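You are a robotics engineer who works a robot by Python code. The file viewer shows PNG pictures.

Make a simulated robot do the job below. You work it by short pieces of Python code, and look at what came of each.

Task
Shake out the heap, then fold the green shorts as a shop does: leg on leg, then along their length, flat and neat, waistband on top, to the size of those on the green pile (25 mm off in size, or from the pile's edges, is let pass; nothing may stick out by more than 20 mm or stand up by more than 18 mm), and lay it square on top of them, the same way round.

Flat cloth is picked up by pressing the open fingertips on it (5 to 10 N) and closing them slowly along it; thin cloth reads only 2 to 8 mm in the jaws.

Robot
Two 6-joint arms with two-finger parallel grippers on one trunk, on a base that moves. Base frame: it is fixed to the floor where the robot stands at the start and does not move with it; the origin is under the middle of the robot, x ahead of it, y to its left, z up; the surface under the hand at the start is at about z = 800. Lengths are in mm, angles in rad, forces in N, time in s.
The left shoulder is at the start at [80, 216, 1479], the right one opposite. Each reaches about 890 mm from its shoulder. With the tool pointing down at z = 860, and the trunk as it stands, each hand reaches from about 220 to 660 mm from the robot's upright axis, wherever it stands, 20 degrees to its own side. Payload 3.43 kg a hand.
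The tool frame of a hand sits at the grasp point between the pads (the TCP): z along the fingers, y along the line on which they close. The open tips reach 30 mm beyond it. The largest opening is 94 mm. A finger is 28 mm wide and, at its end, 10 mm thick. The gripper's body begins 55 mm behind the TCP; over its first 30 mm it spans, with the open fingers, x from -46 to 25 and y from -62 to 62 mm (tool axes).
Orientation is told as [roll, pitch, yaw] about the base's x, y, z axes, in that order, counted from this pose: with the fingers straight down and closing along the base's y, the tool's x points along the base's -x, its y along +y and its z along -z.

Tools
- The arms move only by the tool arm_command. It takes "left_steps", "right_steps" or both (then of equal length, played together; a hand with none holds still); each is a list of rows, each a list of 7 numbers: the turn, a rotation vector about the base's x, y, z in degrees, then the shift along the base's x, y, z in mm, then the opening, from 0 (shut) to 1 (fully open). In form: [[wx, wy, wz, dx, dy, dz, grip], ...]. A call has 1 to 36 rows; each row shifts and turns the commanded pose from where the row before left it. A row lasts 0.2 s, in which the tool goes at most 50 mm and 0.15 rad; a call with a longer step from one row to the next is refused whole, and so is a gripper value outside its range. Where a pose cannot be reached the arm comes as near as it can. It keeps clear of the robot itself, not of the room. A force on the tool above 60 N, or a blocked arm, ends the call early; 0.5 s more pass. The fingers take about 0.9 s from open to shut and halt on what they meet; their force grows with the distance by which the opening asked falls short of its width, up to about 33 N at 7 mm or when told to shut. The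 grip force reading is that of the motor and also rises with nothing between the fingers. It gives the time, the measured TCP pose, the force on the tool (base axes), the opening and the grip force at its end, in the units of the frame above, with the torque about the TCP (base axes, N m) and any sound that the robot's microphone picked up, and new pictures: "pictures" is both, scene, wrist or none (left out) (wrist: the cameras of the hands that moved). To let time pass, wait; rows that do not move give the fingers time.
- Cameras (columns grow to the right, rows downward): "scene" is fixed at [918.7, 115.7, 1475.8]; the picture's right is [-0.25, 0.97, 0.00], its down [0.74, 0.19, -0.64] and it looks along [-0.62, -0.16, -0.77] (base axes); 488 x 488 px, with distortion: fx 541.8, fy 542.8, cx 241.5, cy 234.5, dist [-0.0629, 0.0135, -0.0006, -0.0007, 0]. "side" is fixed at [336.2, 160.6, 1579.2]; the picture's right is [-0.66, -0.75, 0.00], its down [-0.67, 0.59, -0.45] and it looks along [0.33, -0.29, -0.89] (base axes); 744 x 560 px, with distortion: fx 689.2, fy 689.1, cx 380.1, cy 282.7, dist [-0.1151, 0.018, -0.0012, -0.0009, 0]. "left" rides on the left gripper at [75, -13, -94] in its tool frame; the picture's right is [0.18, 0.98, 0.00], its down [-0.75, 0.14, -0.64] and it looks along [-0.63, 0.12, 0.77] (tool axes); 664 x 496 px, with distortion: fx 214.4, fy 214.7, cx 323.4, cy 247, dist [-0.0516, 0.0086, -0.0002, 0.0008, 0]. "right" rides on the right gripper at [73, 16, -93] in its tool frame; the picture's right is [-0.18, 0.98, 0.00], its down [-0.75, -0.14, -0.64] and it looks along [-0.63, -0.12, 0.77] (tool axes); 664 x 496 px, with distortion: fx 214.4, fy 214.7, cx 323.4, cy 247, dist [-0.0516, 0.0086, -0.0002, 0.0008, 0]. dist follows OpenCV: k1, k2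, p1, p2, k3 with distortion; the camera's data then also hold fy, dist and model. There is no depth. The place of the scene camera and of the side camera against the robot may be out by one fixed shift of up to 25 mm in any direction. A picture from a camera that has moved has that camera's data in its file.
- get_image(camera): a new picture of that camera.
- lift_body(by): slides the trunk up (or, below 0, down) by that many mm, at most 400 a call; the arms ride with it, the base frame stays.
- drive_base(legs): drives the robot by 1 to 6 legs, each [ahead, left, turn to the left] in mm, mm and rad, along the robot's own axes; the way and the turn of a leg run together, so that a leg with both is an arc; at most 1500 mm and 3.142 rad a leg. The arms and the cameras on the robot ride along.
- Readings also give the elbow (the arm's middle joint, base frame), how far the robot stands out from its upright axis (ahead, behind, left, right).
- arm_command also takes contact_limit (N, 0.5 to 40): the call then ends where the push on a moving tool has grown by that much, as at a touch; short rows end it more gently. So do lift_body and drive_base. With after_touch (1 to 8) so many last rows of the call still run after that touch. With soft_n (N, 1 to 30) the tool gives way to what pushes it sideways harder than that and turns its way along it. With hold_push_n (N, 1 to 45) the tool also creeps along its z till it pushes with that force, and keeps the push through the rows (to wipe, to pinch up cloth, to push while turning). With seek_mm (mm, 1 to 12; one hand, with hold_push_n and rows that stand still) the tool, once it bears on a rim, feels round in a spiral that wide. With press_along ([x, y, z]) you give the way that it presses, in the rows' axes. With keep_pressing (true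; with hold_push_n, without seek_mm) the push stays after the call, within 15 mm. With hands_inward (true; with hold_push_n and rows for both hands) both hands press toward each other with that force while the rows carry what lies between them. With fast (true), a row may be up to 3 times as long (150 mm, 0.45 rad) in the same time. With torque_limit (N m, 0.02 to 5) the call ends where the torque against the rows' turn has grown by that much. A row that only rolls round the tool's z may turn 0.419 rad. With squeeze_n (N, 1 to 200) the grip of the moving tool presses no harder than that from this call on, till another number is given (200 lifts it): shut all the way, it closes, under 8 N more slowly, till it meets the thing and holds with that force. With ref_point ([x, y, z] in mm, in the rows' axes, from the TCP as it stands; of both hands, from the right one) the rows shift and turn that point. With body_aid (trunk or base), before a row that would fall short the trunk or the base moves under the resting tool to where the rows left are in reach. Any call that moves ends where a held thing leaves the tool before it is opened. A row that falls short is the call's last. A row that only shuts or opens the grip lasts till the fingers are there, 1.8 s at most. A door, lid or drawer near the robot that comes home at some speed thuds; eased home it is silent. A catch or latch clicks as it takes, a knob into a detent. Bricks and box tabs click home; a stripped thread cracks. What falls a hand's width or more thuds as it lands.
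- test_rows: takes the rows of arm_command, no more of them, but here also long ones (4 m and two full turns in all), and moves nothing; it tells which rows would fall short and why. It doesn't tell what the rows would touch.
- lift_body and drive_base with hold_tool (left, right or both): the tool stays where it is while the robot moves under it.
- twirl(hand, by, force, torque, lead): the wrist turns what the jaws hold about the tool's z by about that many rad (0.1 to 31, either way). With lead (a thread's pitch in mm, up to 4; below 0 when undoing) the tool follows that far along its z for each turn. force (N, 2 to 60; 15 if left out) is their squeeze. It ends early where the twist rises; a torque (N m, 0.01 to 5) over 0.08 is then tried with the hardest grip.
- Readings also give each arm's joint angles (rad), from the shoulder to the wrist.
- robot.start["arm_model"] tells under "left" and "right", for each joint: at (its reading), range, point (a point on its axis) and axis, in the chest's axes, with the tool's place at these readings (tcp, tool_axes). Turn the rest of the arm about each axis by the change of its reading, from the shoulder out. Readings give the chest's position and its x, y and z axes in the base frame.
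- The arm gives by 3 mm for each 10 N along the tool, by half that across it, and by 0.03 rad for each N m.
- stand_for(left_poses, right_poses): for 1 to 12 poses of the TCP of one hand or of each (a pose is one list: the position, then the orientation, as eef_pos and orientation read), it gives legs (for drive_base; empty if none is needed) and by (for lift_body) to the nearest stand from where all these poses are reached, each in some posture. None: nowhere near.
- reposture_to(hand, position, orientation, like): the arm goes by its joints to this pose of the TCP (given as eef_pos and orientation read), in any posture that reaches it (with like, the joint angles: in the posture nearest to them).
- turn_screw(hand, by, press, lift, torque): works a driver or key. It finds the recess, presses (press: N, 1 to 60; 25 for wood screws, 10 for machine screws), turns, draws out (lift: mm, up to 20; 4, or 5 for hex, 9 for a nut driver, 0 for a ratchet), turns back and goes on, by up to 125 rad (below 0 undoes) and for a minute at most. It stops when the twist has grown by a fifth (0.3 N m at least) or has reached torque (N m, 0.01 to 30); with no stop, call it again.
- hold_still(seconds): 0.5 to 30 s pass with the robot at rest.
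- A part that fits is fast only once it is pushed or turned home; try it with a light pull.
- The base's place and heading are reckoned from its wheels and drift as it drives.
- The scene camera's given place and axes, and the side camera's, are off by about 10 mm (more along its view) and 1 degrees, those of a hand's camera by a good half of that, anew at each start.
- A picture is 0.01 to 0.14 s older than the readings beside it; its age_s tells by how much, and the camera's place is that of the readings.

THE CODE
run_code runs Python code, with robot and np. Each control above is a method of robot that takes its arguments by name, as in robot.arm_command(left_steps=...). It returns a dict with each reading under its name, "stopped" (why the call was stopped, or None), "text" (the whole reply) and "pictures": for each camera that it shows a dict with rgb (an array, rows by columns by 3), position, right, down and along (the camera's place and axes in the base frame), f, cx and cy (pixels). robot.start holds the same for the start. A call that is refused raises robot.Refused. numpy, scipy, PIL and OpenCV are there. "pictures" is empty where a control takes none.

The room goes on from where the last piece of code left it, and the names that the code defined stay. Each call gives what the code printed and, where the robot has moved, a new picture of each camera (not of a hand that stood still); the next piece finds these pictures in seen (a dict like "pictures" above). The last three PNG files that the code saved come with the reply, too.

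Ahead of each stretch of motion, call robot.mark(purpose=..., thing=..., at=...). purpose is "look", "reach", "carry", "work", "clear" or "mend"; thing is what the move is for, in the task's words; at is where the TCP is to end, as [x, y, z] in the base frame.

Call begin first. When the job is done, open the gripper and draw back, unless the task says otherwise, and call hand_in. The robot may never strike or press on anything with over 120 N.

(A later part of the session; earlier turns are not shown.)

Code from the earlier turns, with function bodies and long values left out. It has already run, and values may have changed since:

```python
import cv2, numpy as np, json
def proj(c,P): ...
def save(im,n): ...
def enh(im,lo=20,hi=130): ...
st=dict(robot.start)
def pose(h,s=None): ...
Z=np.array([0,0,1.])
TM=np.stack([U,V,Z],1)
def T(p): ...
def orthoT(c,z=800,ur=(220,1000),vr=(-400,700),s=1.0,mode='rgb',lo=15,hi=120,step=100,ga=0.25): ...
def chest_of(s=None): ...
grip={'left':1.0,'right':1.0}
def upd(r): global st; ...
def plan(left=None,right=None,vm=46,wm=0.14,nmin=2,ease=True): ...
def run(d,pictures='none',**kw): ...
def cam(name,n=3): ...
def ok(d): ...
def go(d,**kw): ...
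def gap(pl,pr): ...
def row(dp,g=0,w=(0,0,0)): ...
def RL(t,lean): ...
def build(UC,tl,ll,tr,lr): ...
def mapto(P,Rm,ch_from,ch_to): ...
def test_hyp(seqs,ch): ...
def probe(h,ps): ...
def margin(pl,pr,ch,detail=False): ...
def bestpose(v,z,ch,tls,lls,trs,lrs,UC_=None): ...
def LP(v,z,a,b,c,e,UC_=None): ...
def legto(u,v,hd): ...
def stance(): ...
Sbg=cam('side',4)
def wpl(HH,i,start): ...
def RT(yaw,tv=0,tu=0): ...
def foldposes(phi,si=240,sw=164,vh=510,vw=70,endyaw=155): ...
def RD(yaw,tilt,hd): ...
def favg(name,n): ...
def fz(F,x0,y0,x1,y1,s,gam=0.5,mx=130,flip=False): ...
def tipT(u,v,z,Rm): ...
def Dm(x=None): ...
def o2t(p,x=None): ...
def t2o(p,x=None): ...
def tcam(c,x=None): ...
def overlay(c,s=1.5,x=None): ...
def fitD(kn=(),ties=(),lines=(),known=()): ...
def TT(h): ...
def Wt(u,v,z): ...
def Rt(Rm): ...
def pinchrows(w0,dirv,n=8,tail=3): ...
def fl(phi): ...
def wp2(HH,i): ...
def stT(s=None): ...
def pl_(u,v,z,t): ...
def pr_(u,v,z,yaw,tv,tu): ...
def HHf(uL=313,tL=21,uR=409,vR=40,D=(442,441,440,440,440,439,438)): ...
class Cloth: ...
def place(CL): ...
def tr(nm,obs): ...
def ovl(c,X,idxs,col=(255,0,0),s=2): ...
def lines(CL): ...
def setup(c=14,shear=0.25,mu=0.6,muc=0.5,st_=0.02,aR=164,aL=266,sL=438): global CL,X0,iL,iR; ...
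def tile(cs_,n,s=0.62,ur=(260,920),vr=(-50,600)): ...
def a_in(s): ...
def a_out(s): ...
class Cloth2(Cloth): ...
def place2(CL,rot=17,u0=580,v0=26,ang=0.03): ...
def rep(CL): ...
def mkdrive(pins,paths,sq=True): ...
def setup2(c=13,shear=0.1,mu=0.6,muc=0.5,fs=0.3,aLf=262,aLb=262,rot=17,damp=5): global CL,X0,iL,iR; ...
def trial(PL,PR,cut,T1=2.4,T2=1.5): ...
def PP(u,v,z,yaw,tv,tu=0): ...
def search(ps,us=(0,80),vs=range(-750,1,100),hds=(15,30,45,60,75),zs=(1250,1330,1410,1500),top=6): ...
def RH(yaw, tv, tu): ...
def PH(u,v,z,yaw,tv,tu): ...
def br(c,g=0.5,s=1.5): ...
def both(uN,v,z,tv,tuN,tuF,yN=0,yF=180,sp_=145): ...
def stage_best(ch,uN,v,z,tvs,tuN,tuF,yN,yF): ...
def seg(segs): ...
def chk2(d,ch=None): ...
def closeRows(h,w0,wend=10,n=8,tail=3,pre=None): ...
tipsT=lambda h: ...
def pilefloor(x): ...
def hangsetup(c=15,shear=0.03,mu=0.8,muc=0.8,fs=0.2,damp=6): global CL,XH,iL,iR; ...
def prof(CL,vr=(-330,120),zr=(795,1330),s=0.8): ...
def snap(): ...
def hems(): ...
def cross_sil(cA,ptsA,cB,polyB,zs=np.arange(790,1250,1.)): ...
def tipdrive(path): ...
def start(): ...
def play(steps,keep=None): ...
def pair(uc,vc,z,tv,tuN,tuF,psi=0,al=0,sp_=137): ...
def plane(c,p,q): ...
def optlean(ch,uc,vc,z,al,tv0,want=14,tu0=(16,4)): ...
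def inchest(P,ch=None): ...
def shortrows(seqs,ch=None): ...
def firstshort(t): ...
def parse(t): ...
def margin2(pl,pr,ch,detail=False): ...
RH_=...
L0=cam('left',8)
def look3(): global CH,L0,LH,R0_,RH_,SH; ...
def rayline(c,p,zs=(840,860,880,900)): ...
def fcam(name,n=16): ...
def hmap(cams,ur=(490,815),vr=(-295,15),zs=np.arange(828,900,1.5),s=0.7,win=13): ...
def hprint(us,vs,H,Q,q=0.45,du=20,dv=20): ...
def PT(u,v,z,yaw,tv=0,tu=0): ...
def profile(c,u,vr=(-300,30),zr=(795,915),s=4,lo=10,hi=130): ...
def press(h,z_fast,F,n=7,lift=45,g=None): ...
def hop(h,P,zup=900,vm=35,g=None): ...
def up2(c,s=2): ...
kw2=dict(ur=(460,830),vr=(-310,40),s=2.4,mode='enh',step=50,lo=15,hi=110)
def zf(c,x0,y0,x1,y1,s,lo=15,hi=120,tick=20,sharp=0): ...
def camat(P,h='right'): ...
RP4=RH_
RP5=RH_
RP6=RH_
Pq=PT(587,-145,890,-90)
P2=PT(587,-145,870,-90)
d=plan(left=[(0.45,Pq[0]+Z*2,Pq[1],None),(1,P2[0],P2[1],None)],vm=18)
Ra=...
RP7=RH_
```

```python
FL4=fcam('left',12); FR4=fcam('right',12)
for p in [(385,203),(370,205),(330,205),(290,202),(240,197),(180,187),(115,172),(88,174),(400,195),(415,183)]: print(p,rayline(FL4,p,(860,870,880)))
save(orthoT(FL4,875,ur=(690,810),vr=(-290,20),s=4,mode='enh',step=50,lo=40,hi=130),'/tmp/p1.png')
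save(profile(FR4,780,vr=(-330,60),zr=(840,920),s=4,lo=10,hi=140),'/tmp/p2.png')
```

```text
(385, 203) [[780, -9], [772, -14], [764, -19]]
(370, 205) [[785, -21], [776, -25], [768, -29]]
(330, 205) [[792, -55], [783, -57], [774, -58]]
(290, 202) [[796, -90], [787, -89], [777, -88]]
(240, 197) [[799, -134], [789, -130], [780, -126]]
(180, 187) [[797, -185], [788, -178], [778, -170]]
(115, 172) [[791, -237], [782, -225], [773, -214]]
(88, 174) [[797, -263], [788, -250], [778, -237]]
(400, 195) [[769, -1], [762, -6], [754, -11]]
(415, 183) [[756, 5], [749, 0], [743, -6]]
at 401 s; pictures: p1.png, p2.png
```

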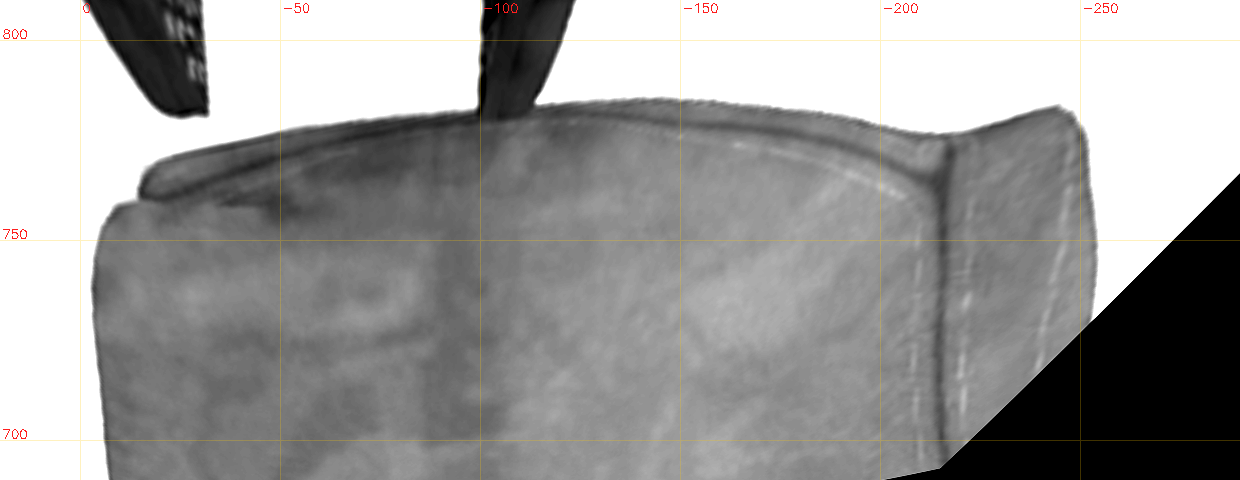

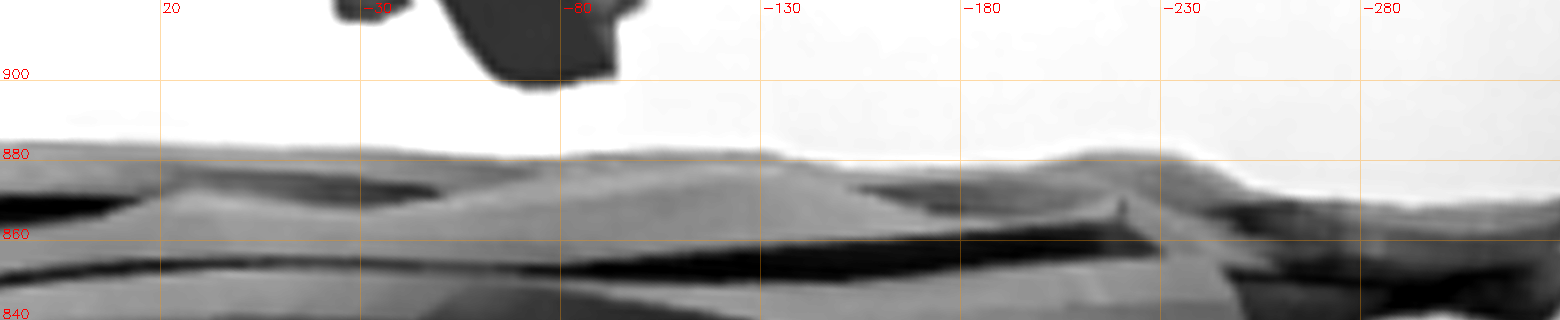

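```python
Pq=PT(771,-58,892,0,0,10); P2=PT(772,-58,870,0,0,10)
print(margin2(PT(774,-58,852,0,0,10),pose('right'),chest_of(),True))
robot.mark(purpose='work',thing='green shorts (press the far rim flat)',at=[float(x) for x in PT(774,-58,857,0,0,10)[0]])
d=plan(left=[(0.55,Pq[0],Pq[1],None),(1,P2[0],P2[1],None)],vm=18)
if ok(d):
    run(d)
    r=upd(robot.arm_command(left_steps=[row(0*Z,grip['left'])]*10,hold_push_n=20)); print(tipsT('left'),st['left_force'],r['stopped'])
    Ra=tcam(cam('right',5)); La=cam('left',5)
    Pf=PT(755,-45,935,0,0,10); pl,Rl=pose('left')
    robot.mark(purpose='clear',thing='green shorts',at=[float(x) for x in Pf[0]])
    go(plan(left=[(0.55,pl+Z*50,Rl,None),(1,Pf[0],Pf[1],None)],vm=35))
look3(); RP8=RH_
save(np.vstack([profile(r_,530,lo=10,hi=140,zr=(825,905)) for r_ in (RP7,Ra,RP8)]),'/tmp/p1.png')
save(np.hstack([up2(La,1.4),up2(L0,1.4)]),'/tmp/p2.png')
```

```text
(29, {'rightsing': 43, 'rightcol0': 29})
4 rows: every row is in reach
left W [ 709.8 -308.4  899.7] T [773.1 -34.9 899.7] o [ 0.   -0.18 -0.34] F [-1.4, 0.3, 1.6] w 46.8 gf 0.0 q [ 0.    0.71  0.    0.74 -0.08 -1.29  0.42]
right W [ 365.1 -325.5  907.5] T [ 457.2 -173.8  907.5] o [-0.33 -1.16  0.  ] F [4.5, 0.4, 2.5] w 69.1 gf 0.1 q [-0.61 -0.32  0.    1.74 -0.73 -0.32  0.65]
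base [44.9, -17.1, -0.734] chest [44.7, -17.4, 1426.2] t 402.2
[775.9 -59.3 856.9] [-6.6, 2.6, 18.3] None
3 rows: every row is in reach
left W [ 699.8 -289.5  953.7] T [757.  -20.8 953.7] o [ 0.   -0.17 -0.35] F [-1.8, -0.3, 0.0] w 46.8 gf 0.1 q [ 0.01  0.6   0.    1.11 -0.07 -1.55  0.37]
right W [ 365.8 -325.8  907.2] T [ 458.  -173.9  907.2] o [-0.33 -1.16  0.  ] F [5.0, -0.3, 2.2] w 69.1 gf 0.0 q [-0.61 -0.32  0.    1.74 -0.73 -0.32  0.65]
base [44.9, -17.1, -0.734] chest [45.8, -18.0, 1426.2] t 405.6
[756.1 -44.2 924.2] [ 476.2 -190.9  895.9]
at 406 s; pictures: scene, left, side, p1.png, p2.png
```

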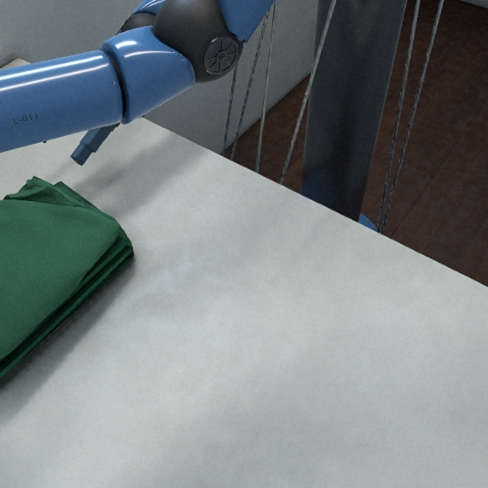

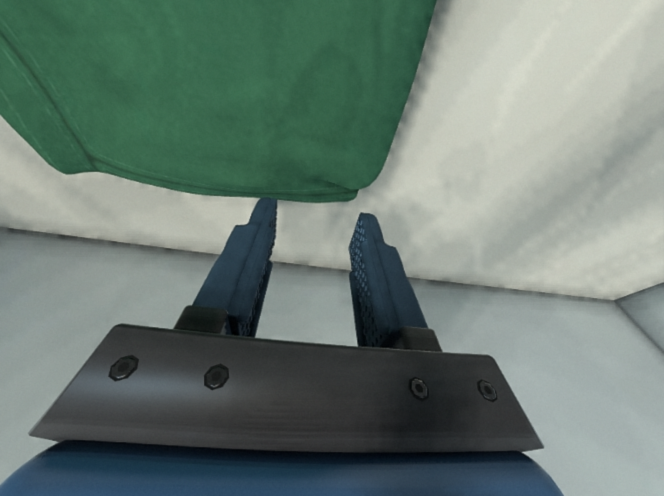

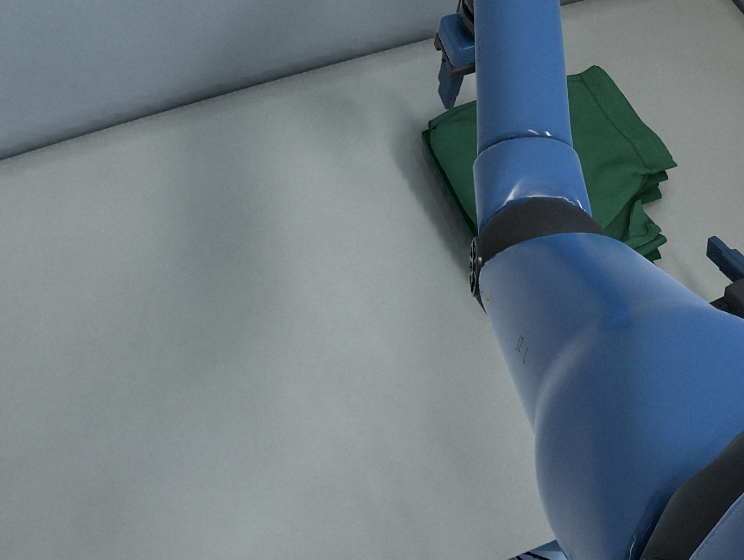

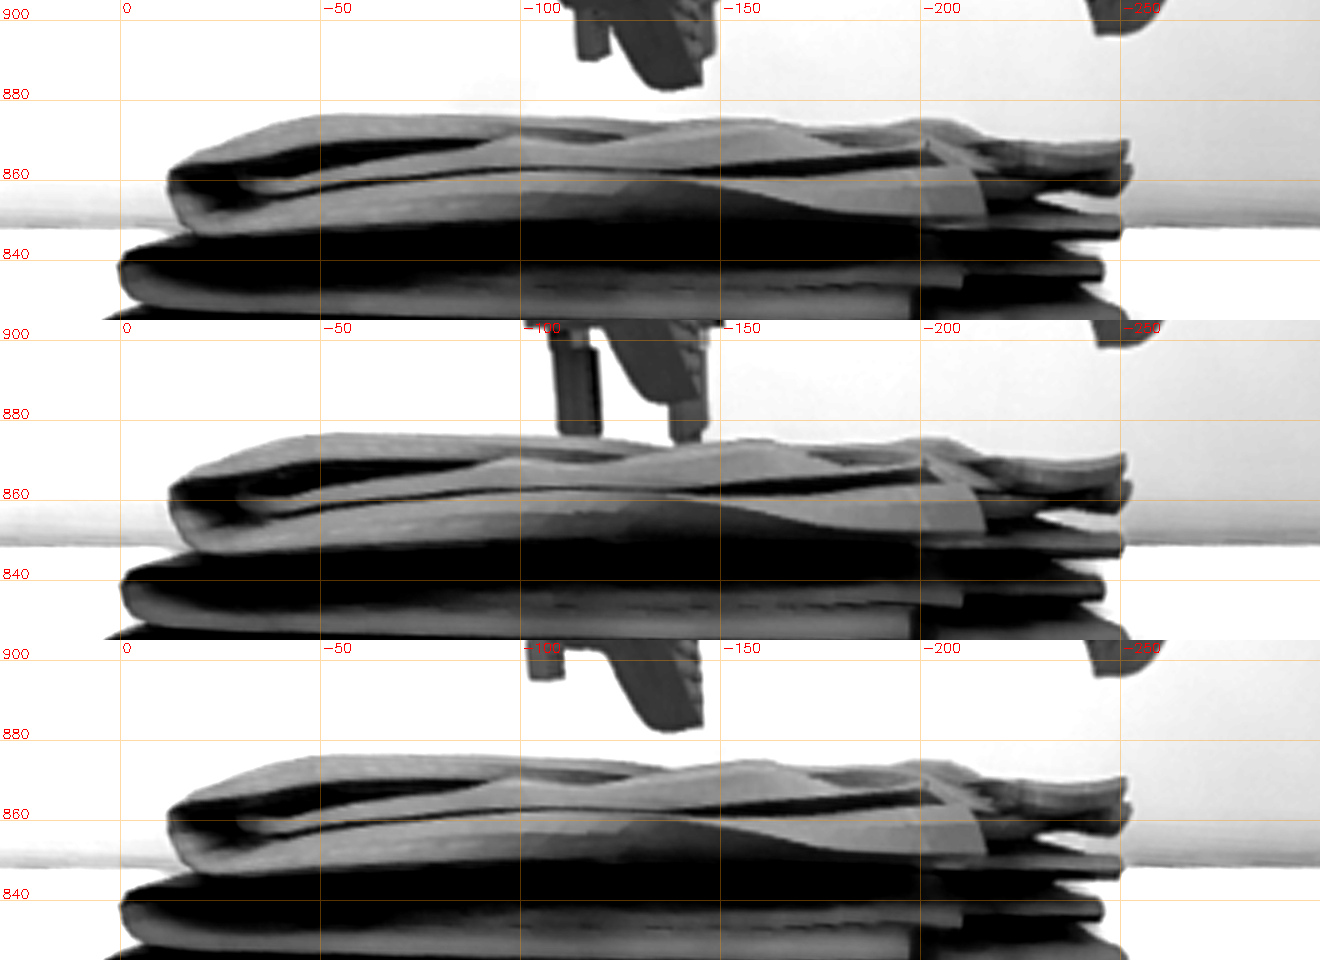

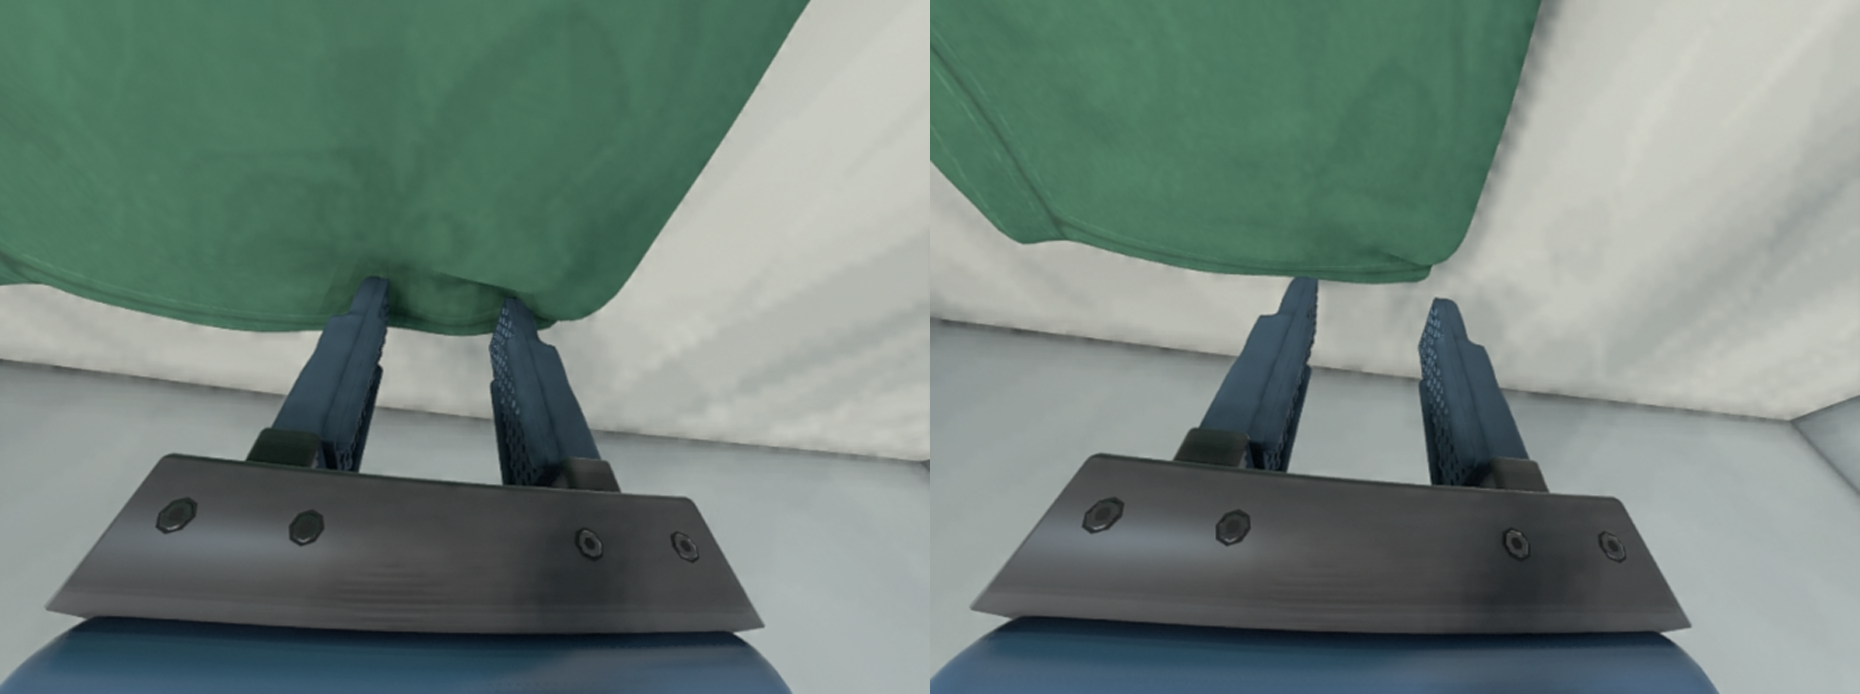

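```python
for a in [(640,130,915,-90,-60,0),(640,150,915,-90,-65,0),(620,170,915,-80,-60,0),(620,170,915,-70,-55,20),(600,160,915,-65,-55,25),(580,160,915,-60,-50,35)]:
    P=PT(*a); print(a,camat(P,'left'),np.round(T(P[1][:,2]),2),np.round(T(P[1][:,1]),2),margin2(P,pose('right'),chest_of(),True))
```

```text
(640, 130, 915, -90, -60, 0) [627. 275. 912.] [ 0.02 -0.87 -0.5 ] [1.   0.02 0.  ] (28, {'leftj5': 28, 'rightsing': 43, 'rightcol0': 29})
(640, 150, 915, -90, -65, 0) [627. 294. 899.] [ 0.02 -0.91 -0.42] [1.   0.02 0.  ] (23, {'leftj5': 23, 'rightsing': 43, 'rightcol0': 29})
(620, 170, 915, -80, -60, 0) [594. 313. 915.] [ 0.02 -0.87 -0.5 ] [ 0.98  0.11 -0.15] (12, {'leftj5': 12, 'rightcol0': 29})
(620, 170, 915, -70, -55, 20) [579. 309. 918.] [ 0.21 -0.81 -0.54] [0.97 0.22 0.06] (29, {'leftj5': 39, 'rightsing': 43, 'rightcol0': 29})
(600, 160, 915, -65, -55, 25) [552. 297. 915.] [ 0.26 -0.81 -0.52] [0.96 0.26 0.07] (29, {'leftj5': 43, 'rightsing': 43, 'rightcol0': 29})
(580, 160, 915, -60, -50, 35) [520. 293. 916.] [ 0.39 -0.76 -0.53] [0.92 0.34 0.18] (29, {'rightsing': 43, 'rightcol0': 29})
at 406 s; pictures: none, as the robot has not moved
```

```python
Pf=PT(630,160,908,-85,-62,8); Pm=PT(705,55,945,-42,-28,12)
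print(camat(Pf,'left'),margin2(Pf,pose('right'),chest_of(),True),margin2(Pm,pose('right'),chest_of(),True))
robot.mark(purpose='clear',thing='green shorts (draw the left hand clear; side view of the fold)',at=[float(x) for x in Pf[0]])
go(plan(left=[(0.5,Pm[0],Pm[1],0.8),(1,Pf[0],Pf[1],1.0)],vm=44))
look3()
FL5=fcam('left',16); FS5=fcam('side',16); FR5=fcam('right',16)
def profv(c,v,ur=(470,830),zr=(795,915),s=4,lo=10,hi=130):
    us=ur[1]-np.arange(int((ur[1]-ur[0])*s))/s; zs=zr[1]-np.arange(int((zr[1]-zr[0])*s))/s; Zz,Uu=np.meshgrid(zs,us,indexing='ij')
    uv=proj(c,np.stack([Uu,np.full_like(Zz,v),Zz],-1)@TM.T).astype(np.float32); g=enh(cv2.remap(c['rgb'],uv[...,0],uv[...,1],cv2.INTER_CUBIC),lo,hi); im=np.ascontiguousarray(np.stack([g]*3,-1)); ov=im.copy()
    for z in range(800,zr[1],20): y=int((zr[1]-z)*s); cv2.line(ov,(0,y),(im.shape[1],y),(255,150,0),1); [cv2.putText(i,str(z),(2,y-2),0,0.45,(255,0,0),1) for i in(im,ov)]
    for u in range(500,ur[1],50): x=int((ur[1]-u)*s); cv2.line(ov,(x,0),(x,im.shape[0]),(255,150,0),1); [cv2.putText(i,str(u),(x+2,12),0,0.45,(255,0,0),1) for i in(im,ov)]
    return cv2.addWeighted(im,0.65,ov,0.35,0)
print(T(FL5['position']).round(1))
save(profv(FL5,-25,hi=150),'/tmp/p1.png')
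save(np.hstack([orthoT(Sbg,836,**kw2),orthoT(FS5,862,**kw2)]),'/tmp/p2.png')
```

```text
[612. 304. 899.] (27, {'leftj5': 27, 'rightsing': 43, 'rightcol0': 29}) (29, {'rightsing': 43, 'rightcol0': 29})
17 rows: every row is in reach
left W [659.9 -30.6 923.1] T [627.4 206.8 923.1] o [ 0.13 -1.08 -1.99] F [1.7, 0.8, 0.9] w 92.7 gf 0.1 q [ 0.85  0.33  0.    1.11  1.02 -1.85 -1.94]
right W [ 365.3 -325.3  907.5] T [ 457.3 -173.6  907.5] o [-0.33 -1.16  0.  ] F [4.9, -1.4, 2.7] w 69.1 gf 0.0 q [-0.61 -0.32  0.    1.74 -0.73 -0.32  0.65]
base [44.9, -17.1, -0.734] chest [44.8, -17.2, 1426.2] t 410.0
[628.3 159.7 909.1] [ 475.6 -190.6  896.2]
[615.1 289.  894. ]
at 410 s; pictures: scene, left, side, p1.png, p2.png
```

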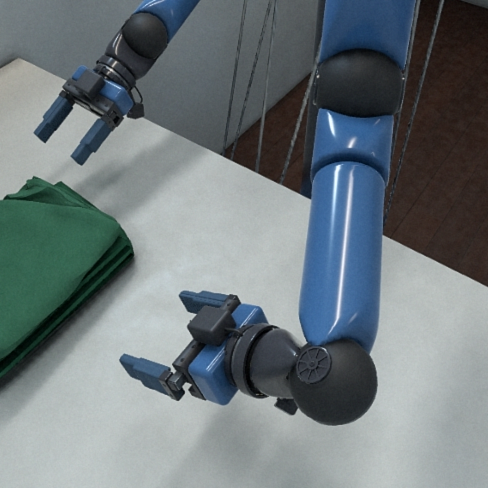

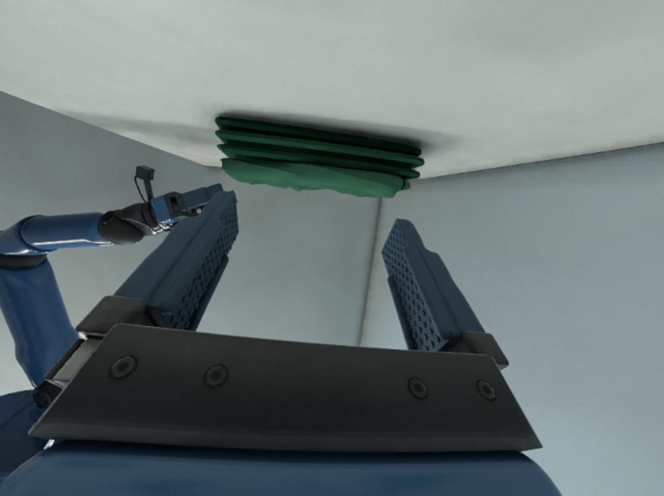

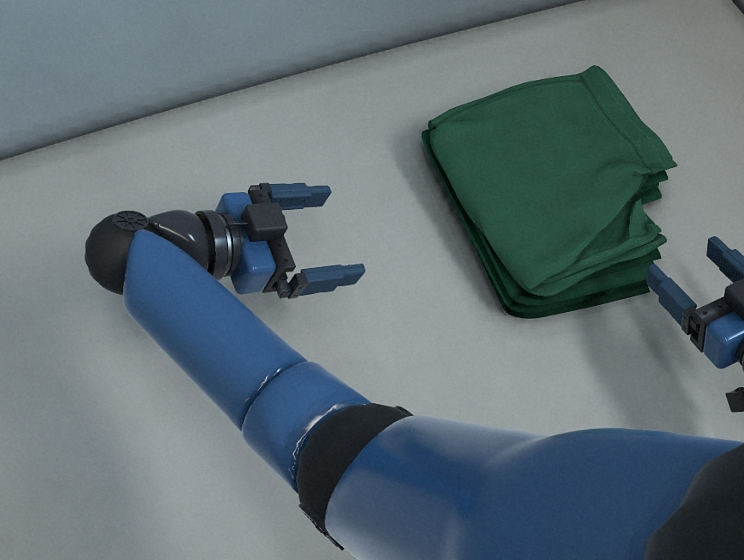

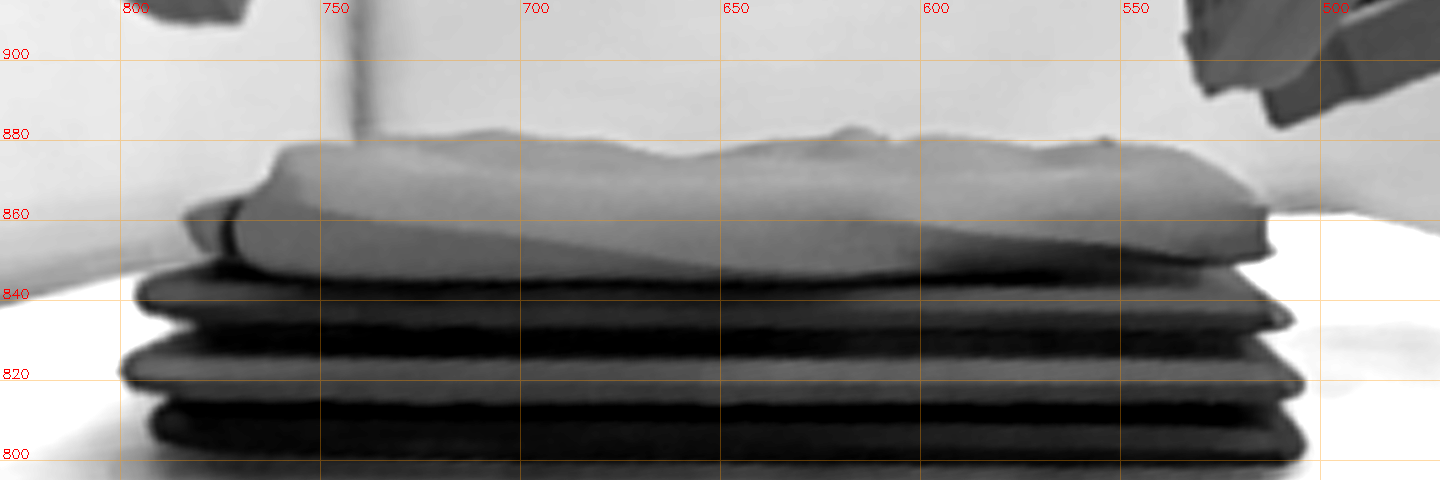

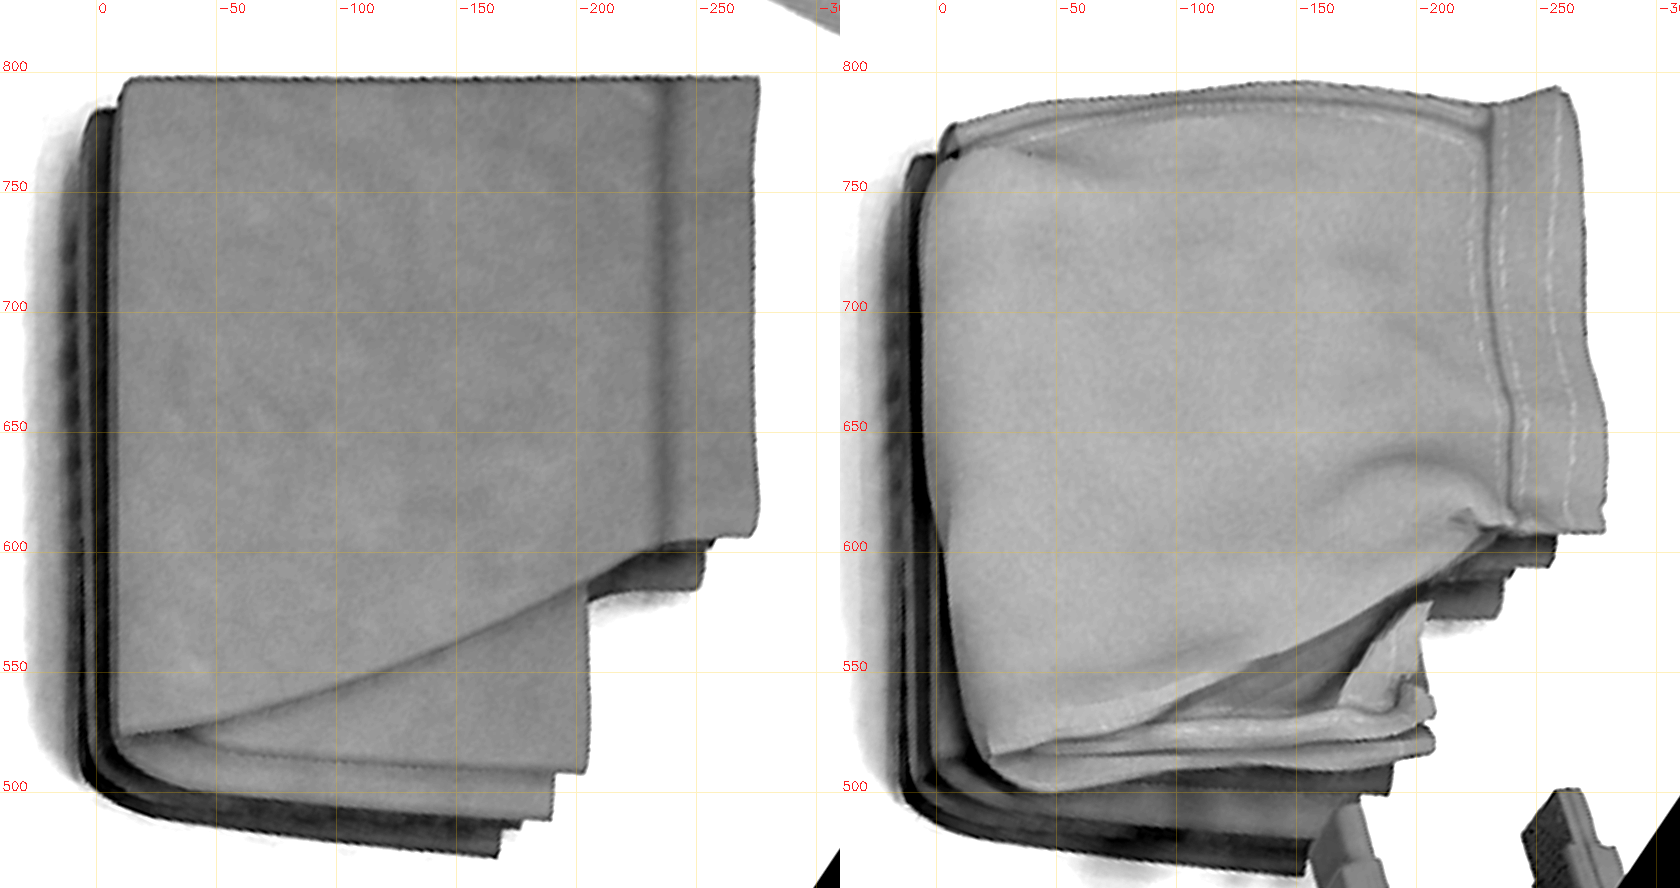

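```python
FC5=fcam('scene',16)
us,vs,H,Q=hmap([FS5,FC5,FL4])
hprint(us,vs,H,Q,q=0.45)
print('median top',np.median(H[Q>0.5]), np.percentile(H[Q>0.6],[10,50,90,97]))
save(zf(FS5,410,55,690,325,5,15,110,sharp=0.6),'/tmp/p1.png')
save(np.vstack([profile(FR5,530,lo=10,hi=140,zr=(795,905))]),'/tmp/p2.png')
```

```text
0  -20  -40  -60  -80 -100 -120 -140 -160 -180 -200 -220 -240 -260 -280
 790    .    .    .   -6    .    .    .    .   -9  -12    .    .    .    .    .
 770    .   27    6    3   44   44   46   46   42   38   30   22   21    .    .
 750   14   28   20   24    .    .    .   51   45   42   30   21   21   30    .
 730   32    .   36    .    .   26   24   58   38   21   10   21   21   24    .
 710   32    8   42    .    .    .   34   39   36   28   22   20   21    .    .
 690   33    9    .    .    .    .   50   52   36   28   22    .    .    .    .
 670   50    6   28   24    .    .    .    .    .    .    .    .    .    .    .
 650   50    6   28   26   26    .    .    .    .    .    .    .    .    .    .
 630   -9   27  -12   24   24   24    .    .    .    .    .    .    .    .    .
 610  -10   27   28   26   24   27   30    .    .    .    .    .    .    .    .
 590   52   12   28   28   27   28   33   33   32   30    .    .    .    .    .
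 570   58    9    3   28   28   30   32   32   30   28   -2    .    .    .    .
 550  -10    6    2   32   32   32   32   32   51   24   20   -3    .    .    .
 530  -10   -4    2   32   32   30   30   30   28   26    .    .    .    .    .
 510    .    .    4    3    8    6   15   16  -10  -12    .    .    .    .    .
median top 868.5 [846.  868.5 886.5 894. ]
at 410 s; pictures: p1.png, p2.png
```

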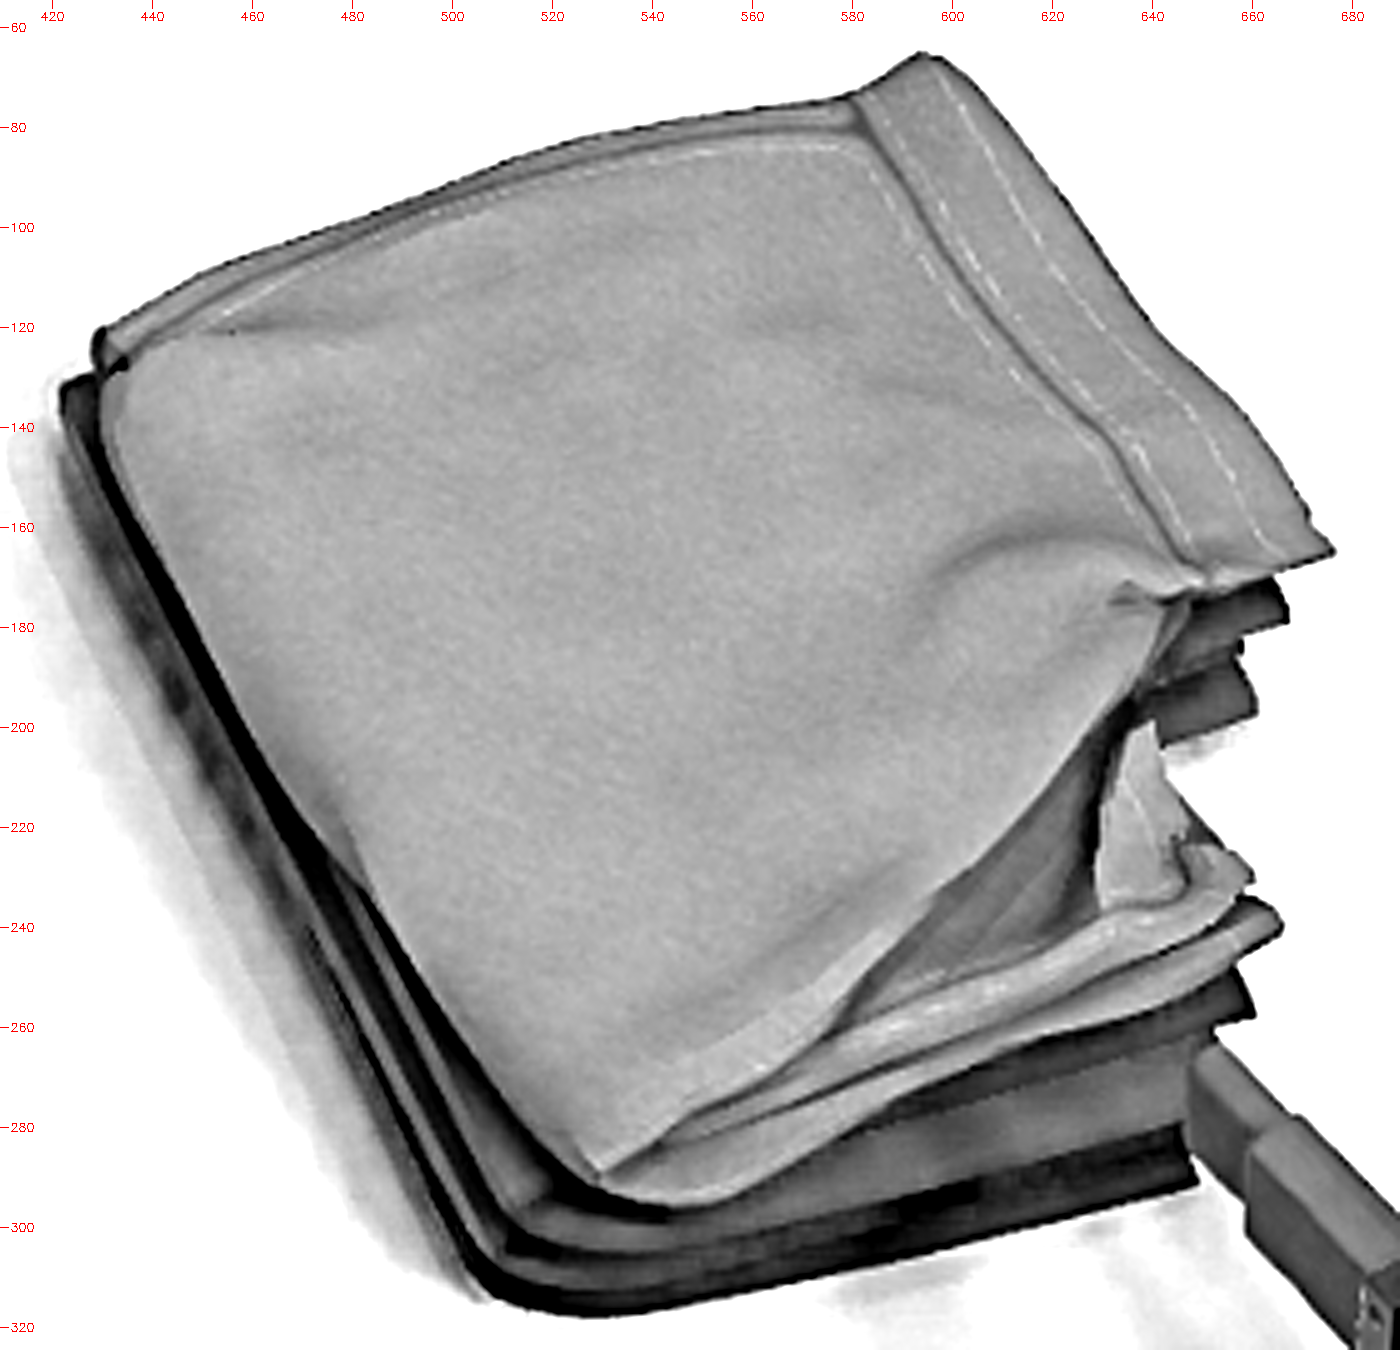

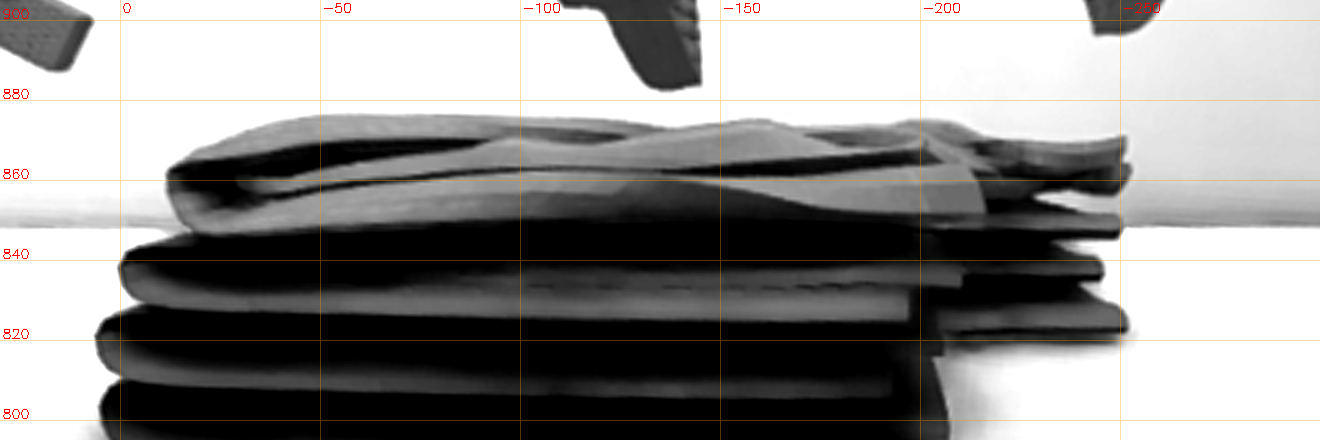

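```python
def gm(c):
    f=cv2.resize(c['fl'],None,fx=4,fy=4,interpolation=cv2.INTER_CUBIC); return ((f[...,1]>1.22*f[...,0])&(f[...,1]>1.08*f[...,2]))
Ms=[(c,gm(c)) for c in (FR5,FL5)]
zs=np.arange(850,900,0.5); vv=np.arange(-15,-271,-20)
print('    '+''.join('%5d'%v for v in vv))
for u in range(785,510,-18):
    out=''
    for v in vv:
        P=np.stack([np.full_like(zs,u),np.full_like(zs,v),zs],-1)@TM.T; zz=[]
        for c,m in Ms:
            uv=proj(c,P); x=np.round((uv[:,0]+0.5)*4-0.5).astype(int); y=np.round((uv[:,1]+0.5)*4-0.5).astype(int); k=m[y,x]
            zz.append(zs[k].max() if k.any() else 0)
        out+='%5.0f'%min(zz)
    print('%4d'%u+out)
print('edges: wb near',tr('',[(FS5,676,165),(FR5,256,182)]).round())
print('far silhouette',rayline(FS5,(530,82),(860,868,876)),'fold',rayline(FS5,(440,165),(850,856,862)),'near',rayline(FS5,(548,295.5),(848,852,856)))
```

```text
-15  -35  -55  -75  -95 -115 -135 -155 -175 -195 -215 -235 -255
 785    0  864  864  872  876  876  876  876  876  874  874  873  872
 767  867  872  878  876  878  878  877  876  876  876  876  876  870
 749  880  880  880  877  877  878  878  877  878  876  874  872  870
 731  882  881  880  878  876  878  878  876  875  874  872  872  870
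 713  881  880  880  878  876  877  876  875  874  873  871  869  866
 695  881  880  879  878  875  876  874  872  870  868  867  865  864
 677  880  879  876  875  874  872  870  869  868  868  867  866  866
 659  877  876  876  874  874  874  872  872  872  872  870  870  869
 641  880  880  879  878  876  874  876  875  874  874  873  871  870
 623  879  879  878  878  877  874  876  876  875  876  876  870  869
 605  879  878  878  878  877  874  876  876  874  874  874  870  869
 587  878  878  878  878  877  875  875  876  874  875  874  870  869
 569  876  878  878  876  876  875  874  875  874  874  873  870  870
 551  872  876  877  876  876  875  873  872  872  872  870  870  870
 533  866  874  876  876  876  876  873  874  874  872  870  869    0
 515    0  868  870  872  874  874  874  874  872  872  870  870    0
 [ 606. -275.  867.] [1.1 1.1]
edges: wb near [ 606. -275.  867.]
far silhouette [[796, -161], [790, -156], [784, -152]] fold [[716, 3], [713, 5], [709, 7]] near [[506, -45], [505, -44], [503, -42]]
at 410 s; pictures: none, as the robot has not moved
```

```python
Pq=PT(656,-23,893,-85); Pm=PT(645,65,925,-85,-28,4); P2=PT(656,-23,872,-85)
print(margin2(PT(656,-23,852,-85),pose('right'),chest_of(),True))
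robot.mark(purpose='work',thing='green shorts (press the fold ridge flat)',at=[float(x) for x in PT(656,-23,856,-85)[0]])
P0=PT(655,-15,912,-85,-3,0)
d=plan(left=[(0.45,Pm[0],Pm[1],None),(0.82,P0[0],P0[1],None),(0.92,Pq[0],Pq[1],None),(1,P2[0],P2[1],None)],vm=40)
if ok(d):
    run(d)
    r=upd(robot.arm_command(left_steps=[row(0*Z,grip['left'])]*12,hold_push_n=24)); print(tipsT('left'),st['left_force'],r['stopped'])
    La=cam('left',3)
    save(up2(La,1.6),'/tmp/p2.png')
```

```text
(29, {'rightsing': 43, 'rightcol0': 29})
12 rows: every row is in reach
left W [ 617.7 -238.3  901.9] T [662.1  -2.3 901.9] o [ 0.   -0.   -1.82] F [-0.7, 1.0, 1.4] w 92.7 gf 0.0 q [ 0.01  0.39  0.    1.3   0.   -1.69 -1.1 ]
right W [ 365.2 -325.5  907.4] T [ 457.3 -173.8  907.4] o [-0.33 -1.16  0.  ] F [5.9, 0.6, 2.5] w 69.1 gf 0.0 q [-0.61 -0.32  0.    1.74 -0.73 -0.32  0.65]
base [44.9, -17.1, -0.734] chest [44.8, -17.5, 1426.2] t 412.9
[657.  -24.2 855.2] [-1.5, 5.0, 23.2] None
at 418 s; pictures: scene, left, side, p2.png
```

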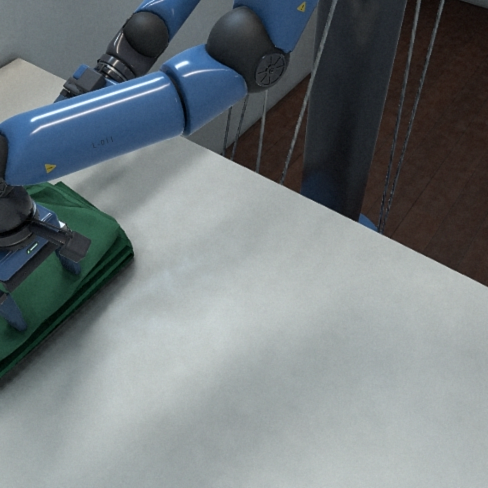

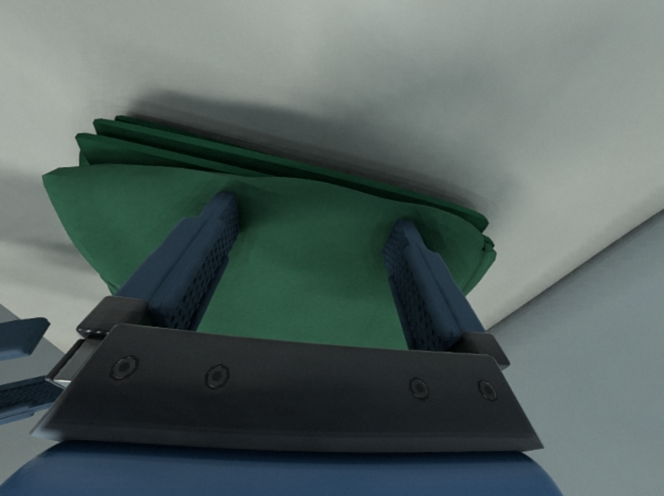

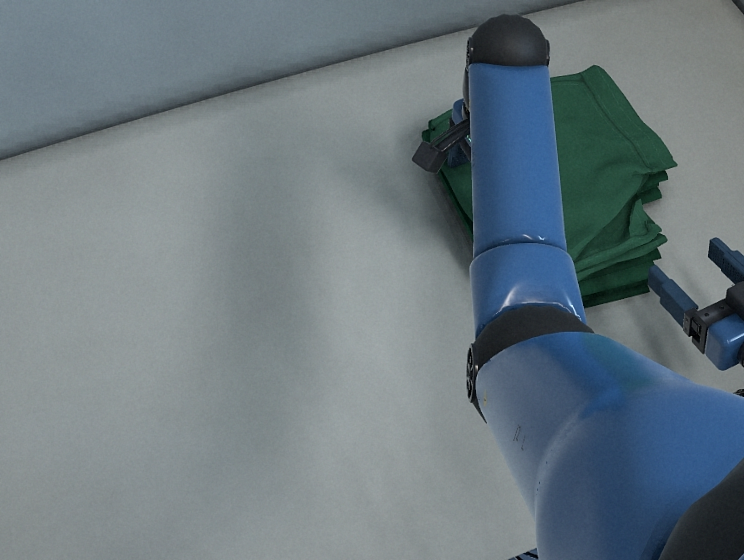

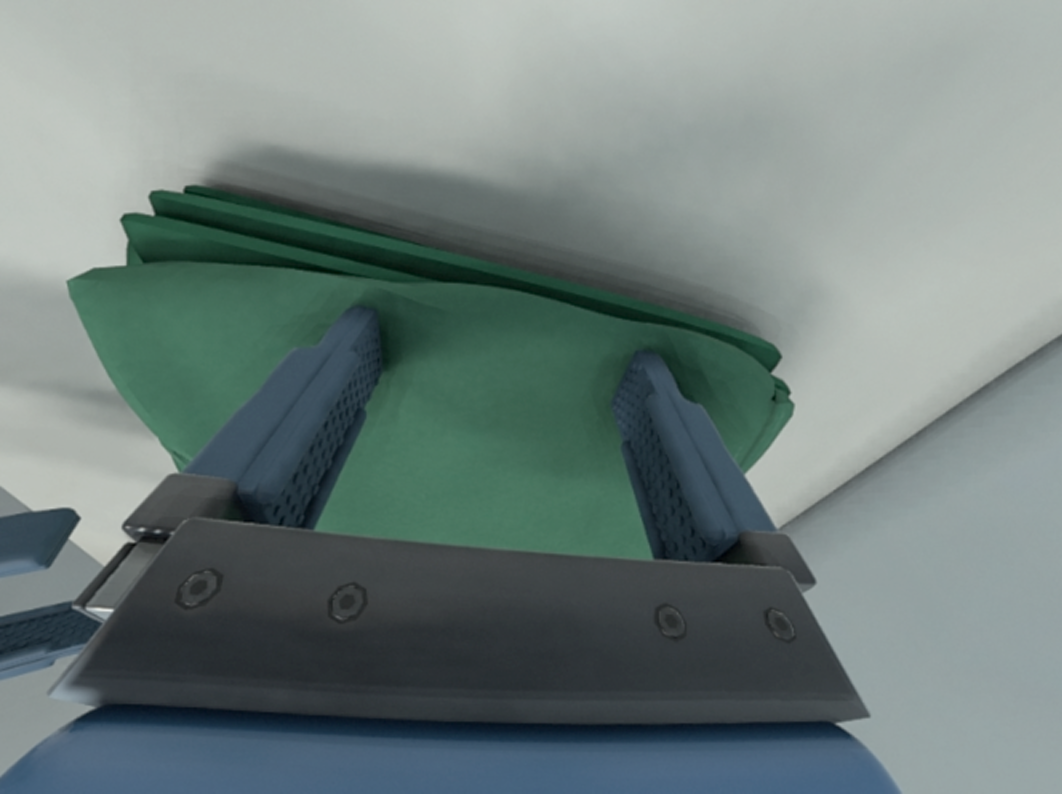

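```python
Pf=PT(630,175,912,-85,-62,8); Pm=PT(645,70,935,-85,-28,4); pl,Rl=pose('left')
robot.mark(purpose='clear',thing='green shorts',at=[float(x) for x in Pf[0]])
go(plan(left=[(0.2,pl+Z*55,Rl,None),(0.58,Pm[0],Pm[1],None),(1,Pf[0],Pf[1],None)],vm=42))
FL6=fcam('left',16); FS6=fcam('side',16); FR6=fcam('right',16)
print(T(FL6['position']).round(1))
def hull(cs):
    Ms=[(c,gm(c)) for c in cs]; zs=np.arange(850,900,0.5); vv=np.arange(-15,-271,-20)
    print('    '+''.join('%5d'%v for v in vv))
    for u in range(785,510,-18):
        out=''
        for v in vv:
            P=np.stack([np.full_like(zs,u),np.full_like(zs,v),zs],-1)@TM.T; zz=[]
            for c,m in Ms:
                uv=proj(c,P); x=np.round((uv[:,0]+0.5)*4-0.5).astype(int); y=np.round((uv[:,1]+0.5)*4-0.5).astype(int); k=m[y,x]
                zz.append(zs[k].max() if k.any() else 0)
            out+='%5.0f'%min(zz)
        print('%4d'%u+out)
hull([FR6,FL6])
save(np.vstack([profv(FL5,-25,hi=150,zr=(825,905)),profv(FL6,-25,hi=150,zr=(825,905))]),'/tmp/p1.png')
save(np.hstack([orthoT(Sbg,836,**kw2),orthoT(FS6,862,**kw2)]),'/tmp/p2.png')
save(profile(FR6,530,lo=10,hi=140,zr=(795,905)),'/tmp/p3.png')
```

```text
13 rows: every row is in reach
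left W [666.4 -15.5 914.5] T [628.1 223.3 914.5] o [ 0.13 -1.08 -1.99] F [0.4, -1.5, 0.3] w 92.7 gf 0.0 q [ 0.88  0.36  0.    1.04  1.   -1.85 -2.  ]
right W [ 365.4 -325.3  907.5] T [ 457.4 -173.5  907.5] o [-0.33 -1.16  0.  ] F [4.6, 0.2, 3.5] w 69.1 gf 0.1 q [-0.61 -0.32  0.    1.74 -0.73 -0.32  0.65]
base [44.9, -17.1, -0.734] chest [45.1, -17.1, 1426.2] t 422.2
[616.2 305.6 886. ]
      -15  -35  -55  -75  -95 -115 -135 -155 -175 -195 -215 -235 -255
 785    0  864  864  868  877  878  878  878  877  876  876  875  872
 767  866  870  878  878  878  878  878  876  876  876  878  877  871
 749  880  880  880  878  877  878  878  877  878  877  876  874  870
 731  880  880  878  878  876  878  878  876  875  874  874  873  870
 713  880  880  880  878  876  876  876  875  874  874  872  871  868
 695  879  878  878  876  876  874  874  872  870  869  868  867  866
 677  878  876  874  874  872  871  870  870  868  868  867  866  866
 659  874  873  872  872  872  872  871  870  870  870  870  869  870
 641  876  876  876  876  875  874  874  874  874  872  872  871  870
 623  878  878  878  878  878  874  876  876  875  875  877  870  869
 605  878  877  876  876  876  874  874  874  874  874  873  870  868
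 587  878  878  878  877  877  875  875  876  874  874  874  870  869
 569  876  876  876  876  876  875  874  875  874  874  874  870  870
 551  872  876  876  876  876  875  873  873  872  872  872  870  870
 533  865  873  876  876  876  876  873  874  874  874  872  869    0
 515    0  867  870  872  874  875  874  874  873  874  870  869    0
at 422 s; pictures: scene, left, side, p1.png, p2.png, p3.png
```

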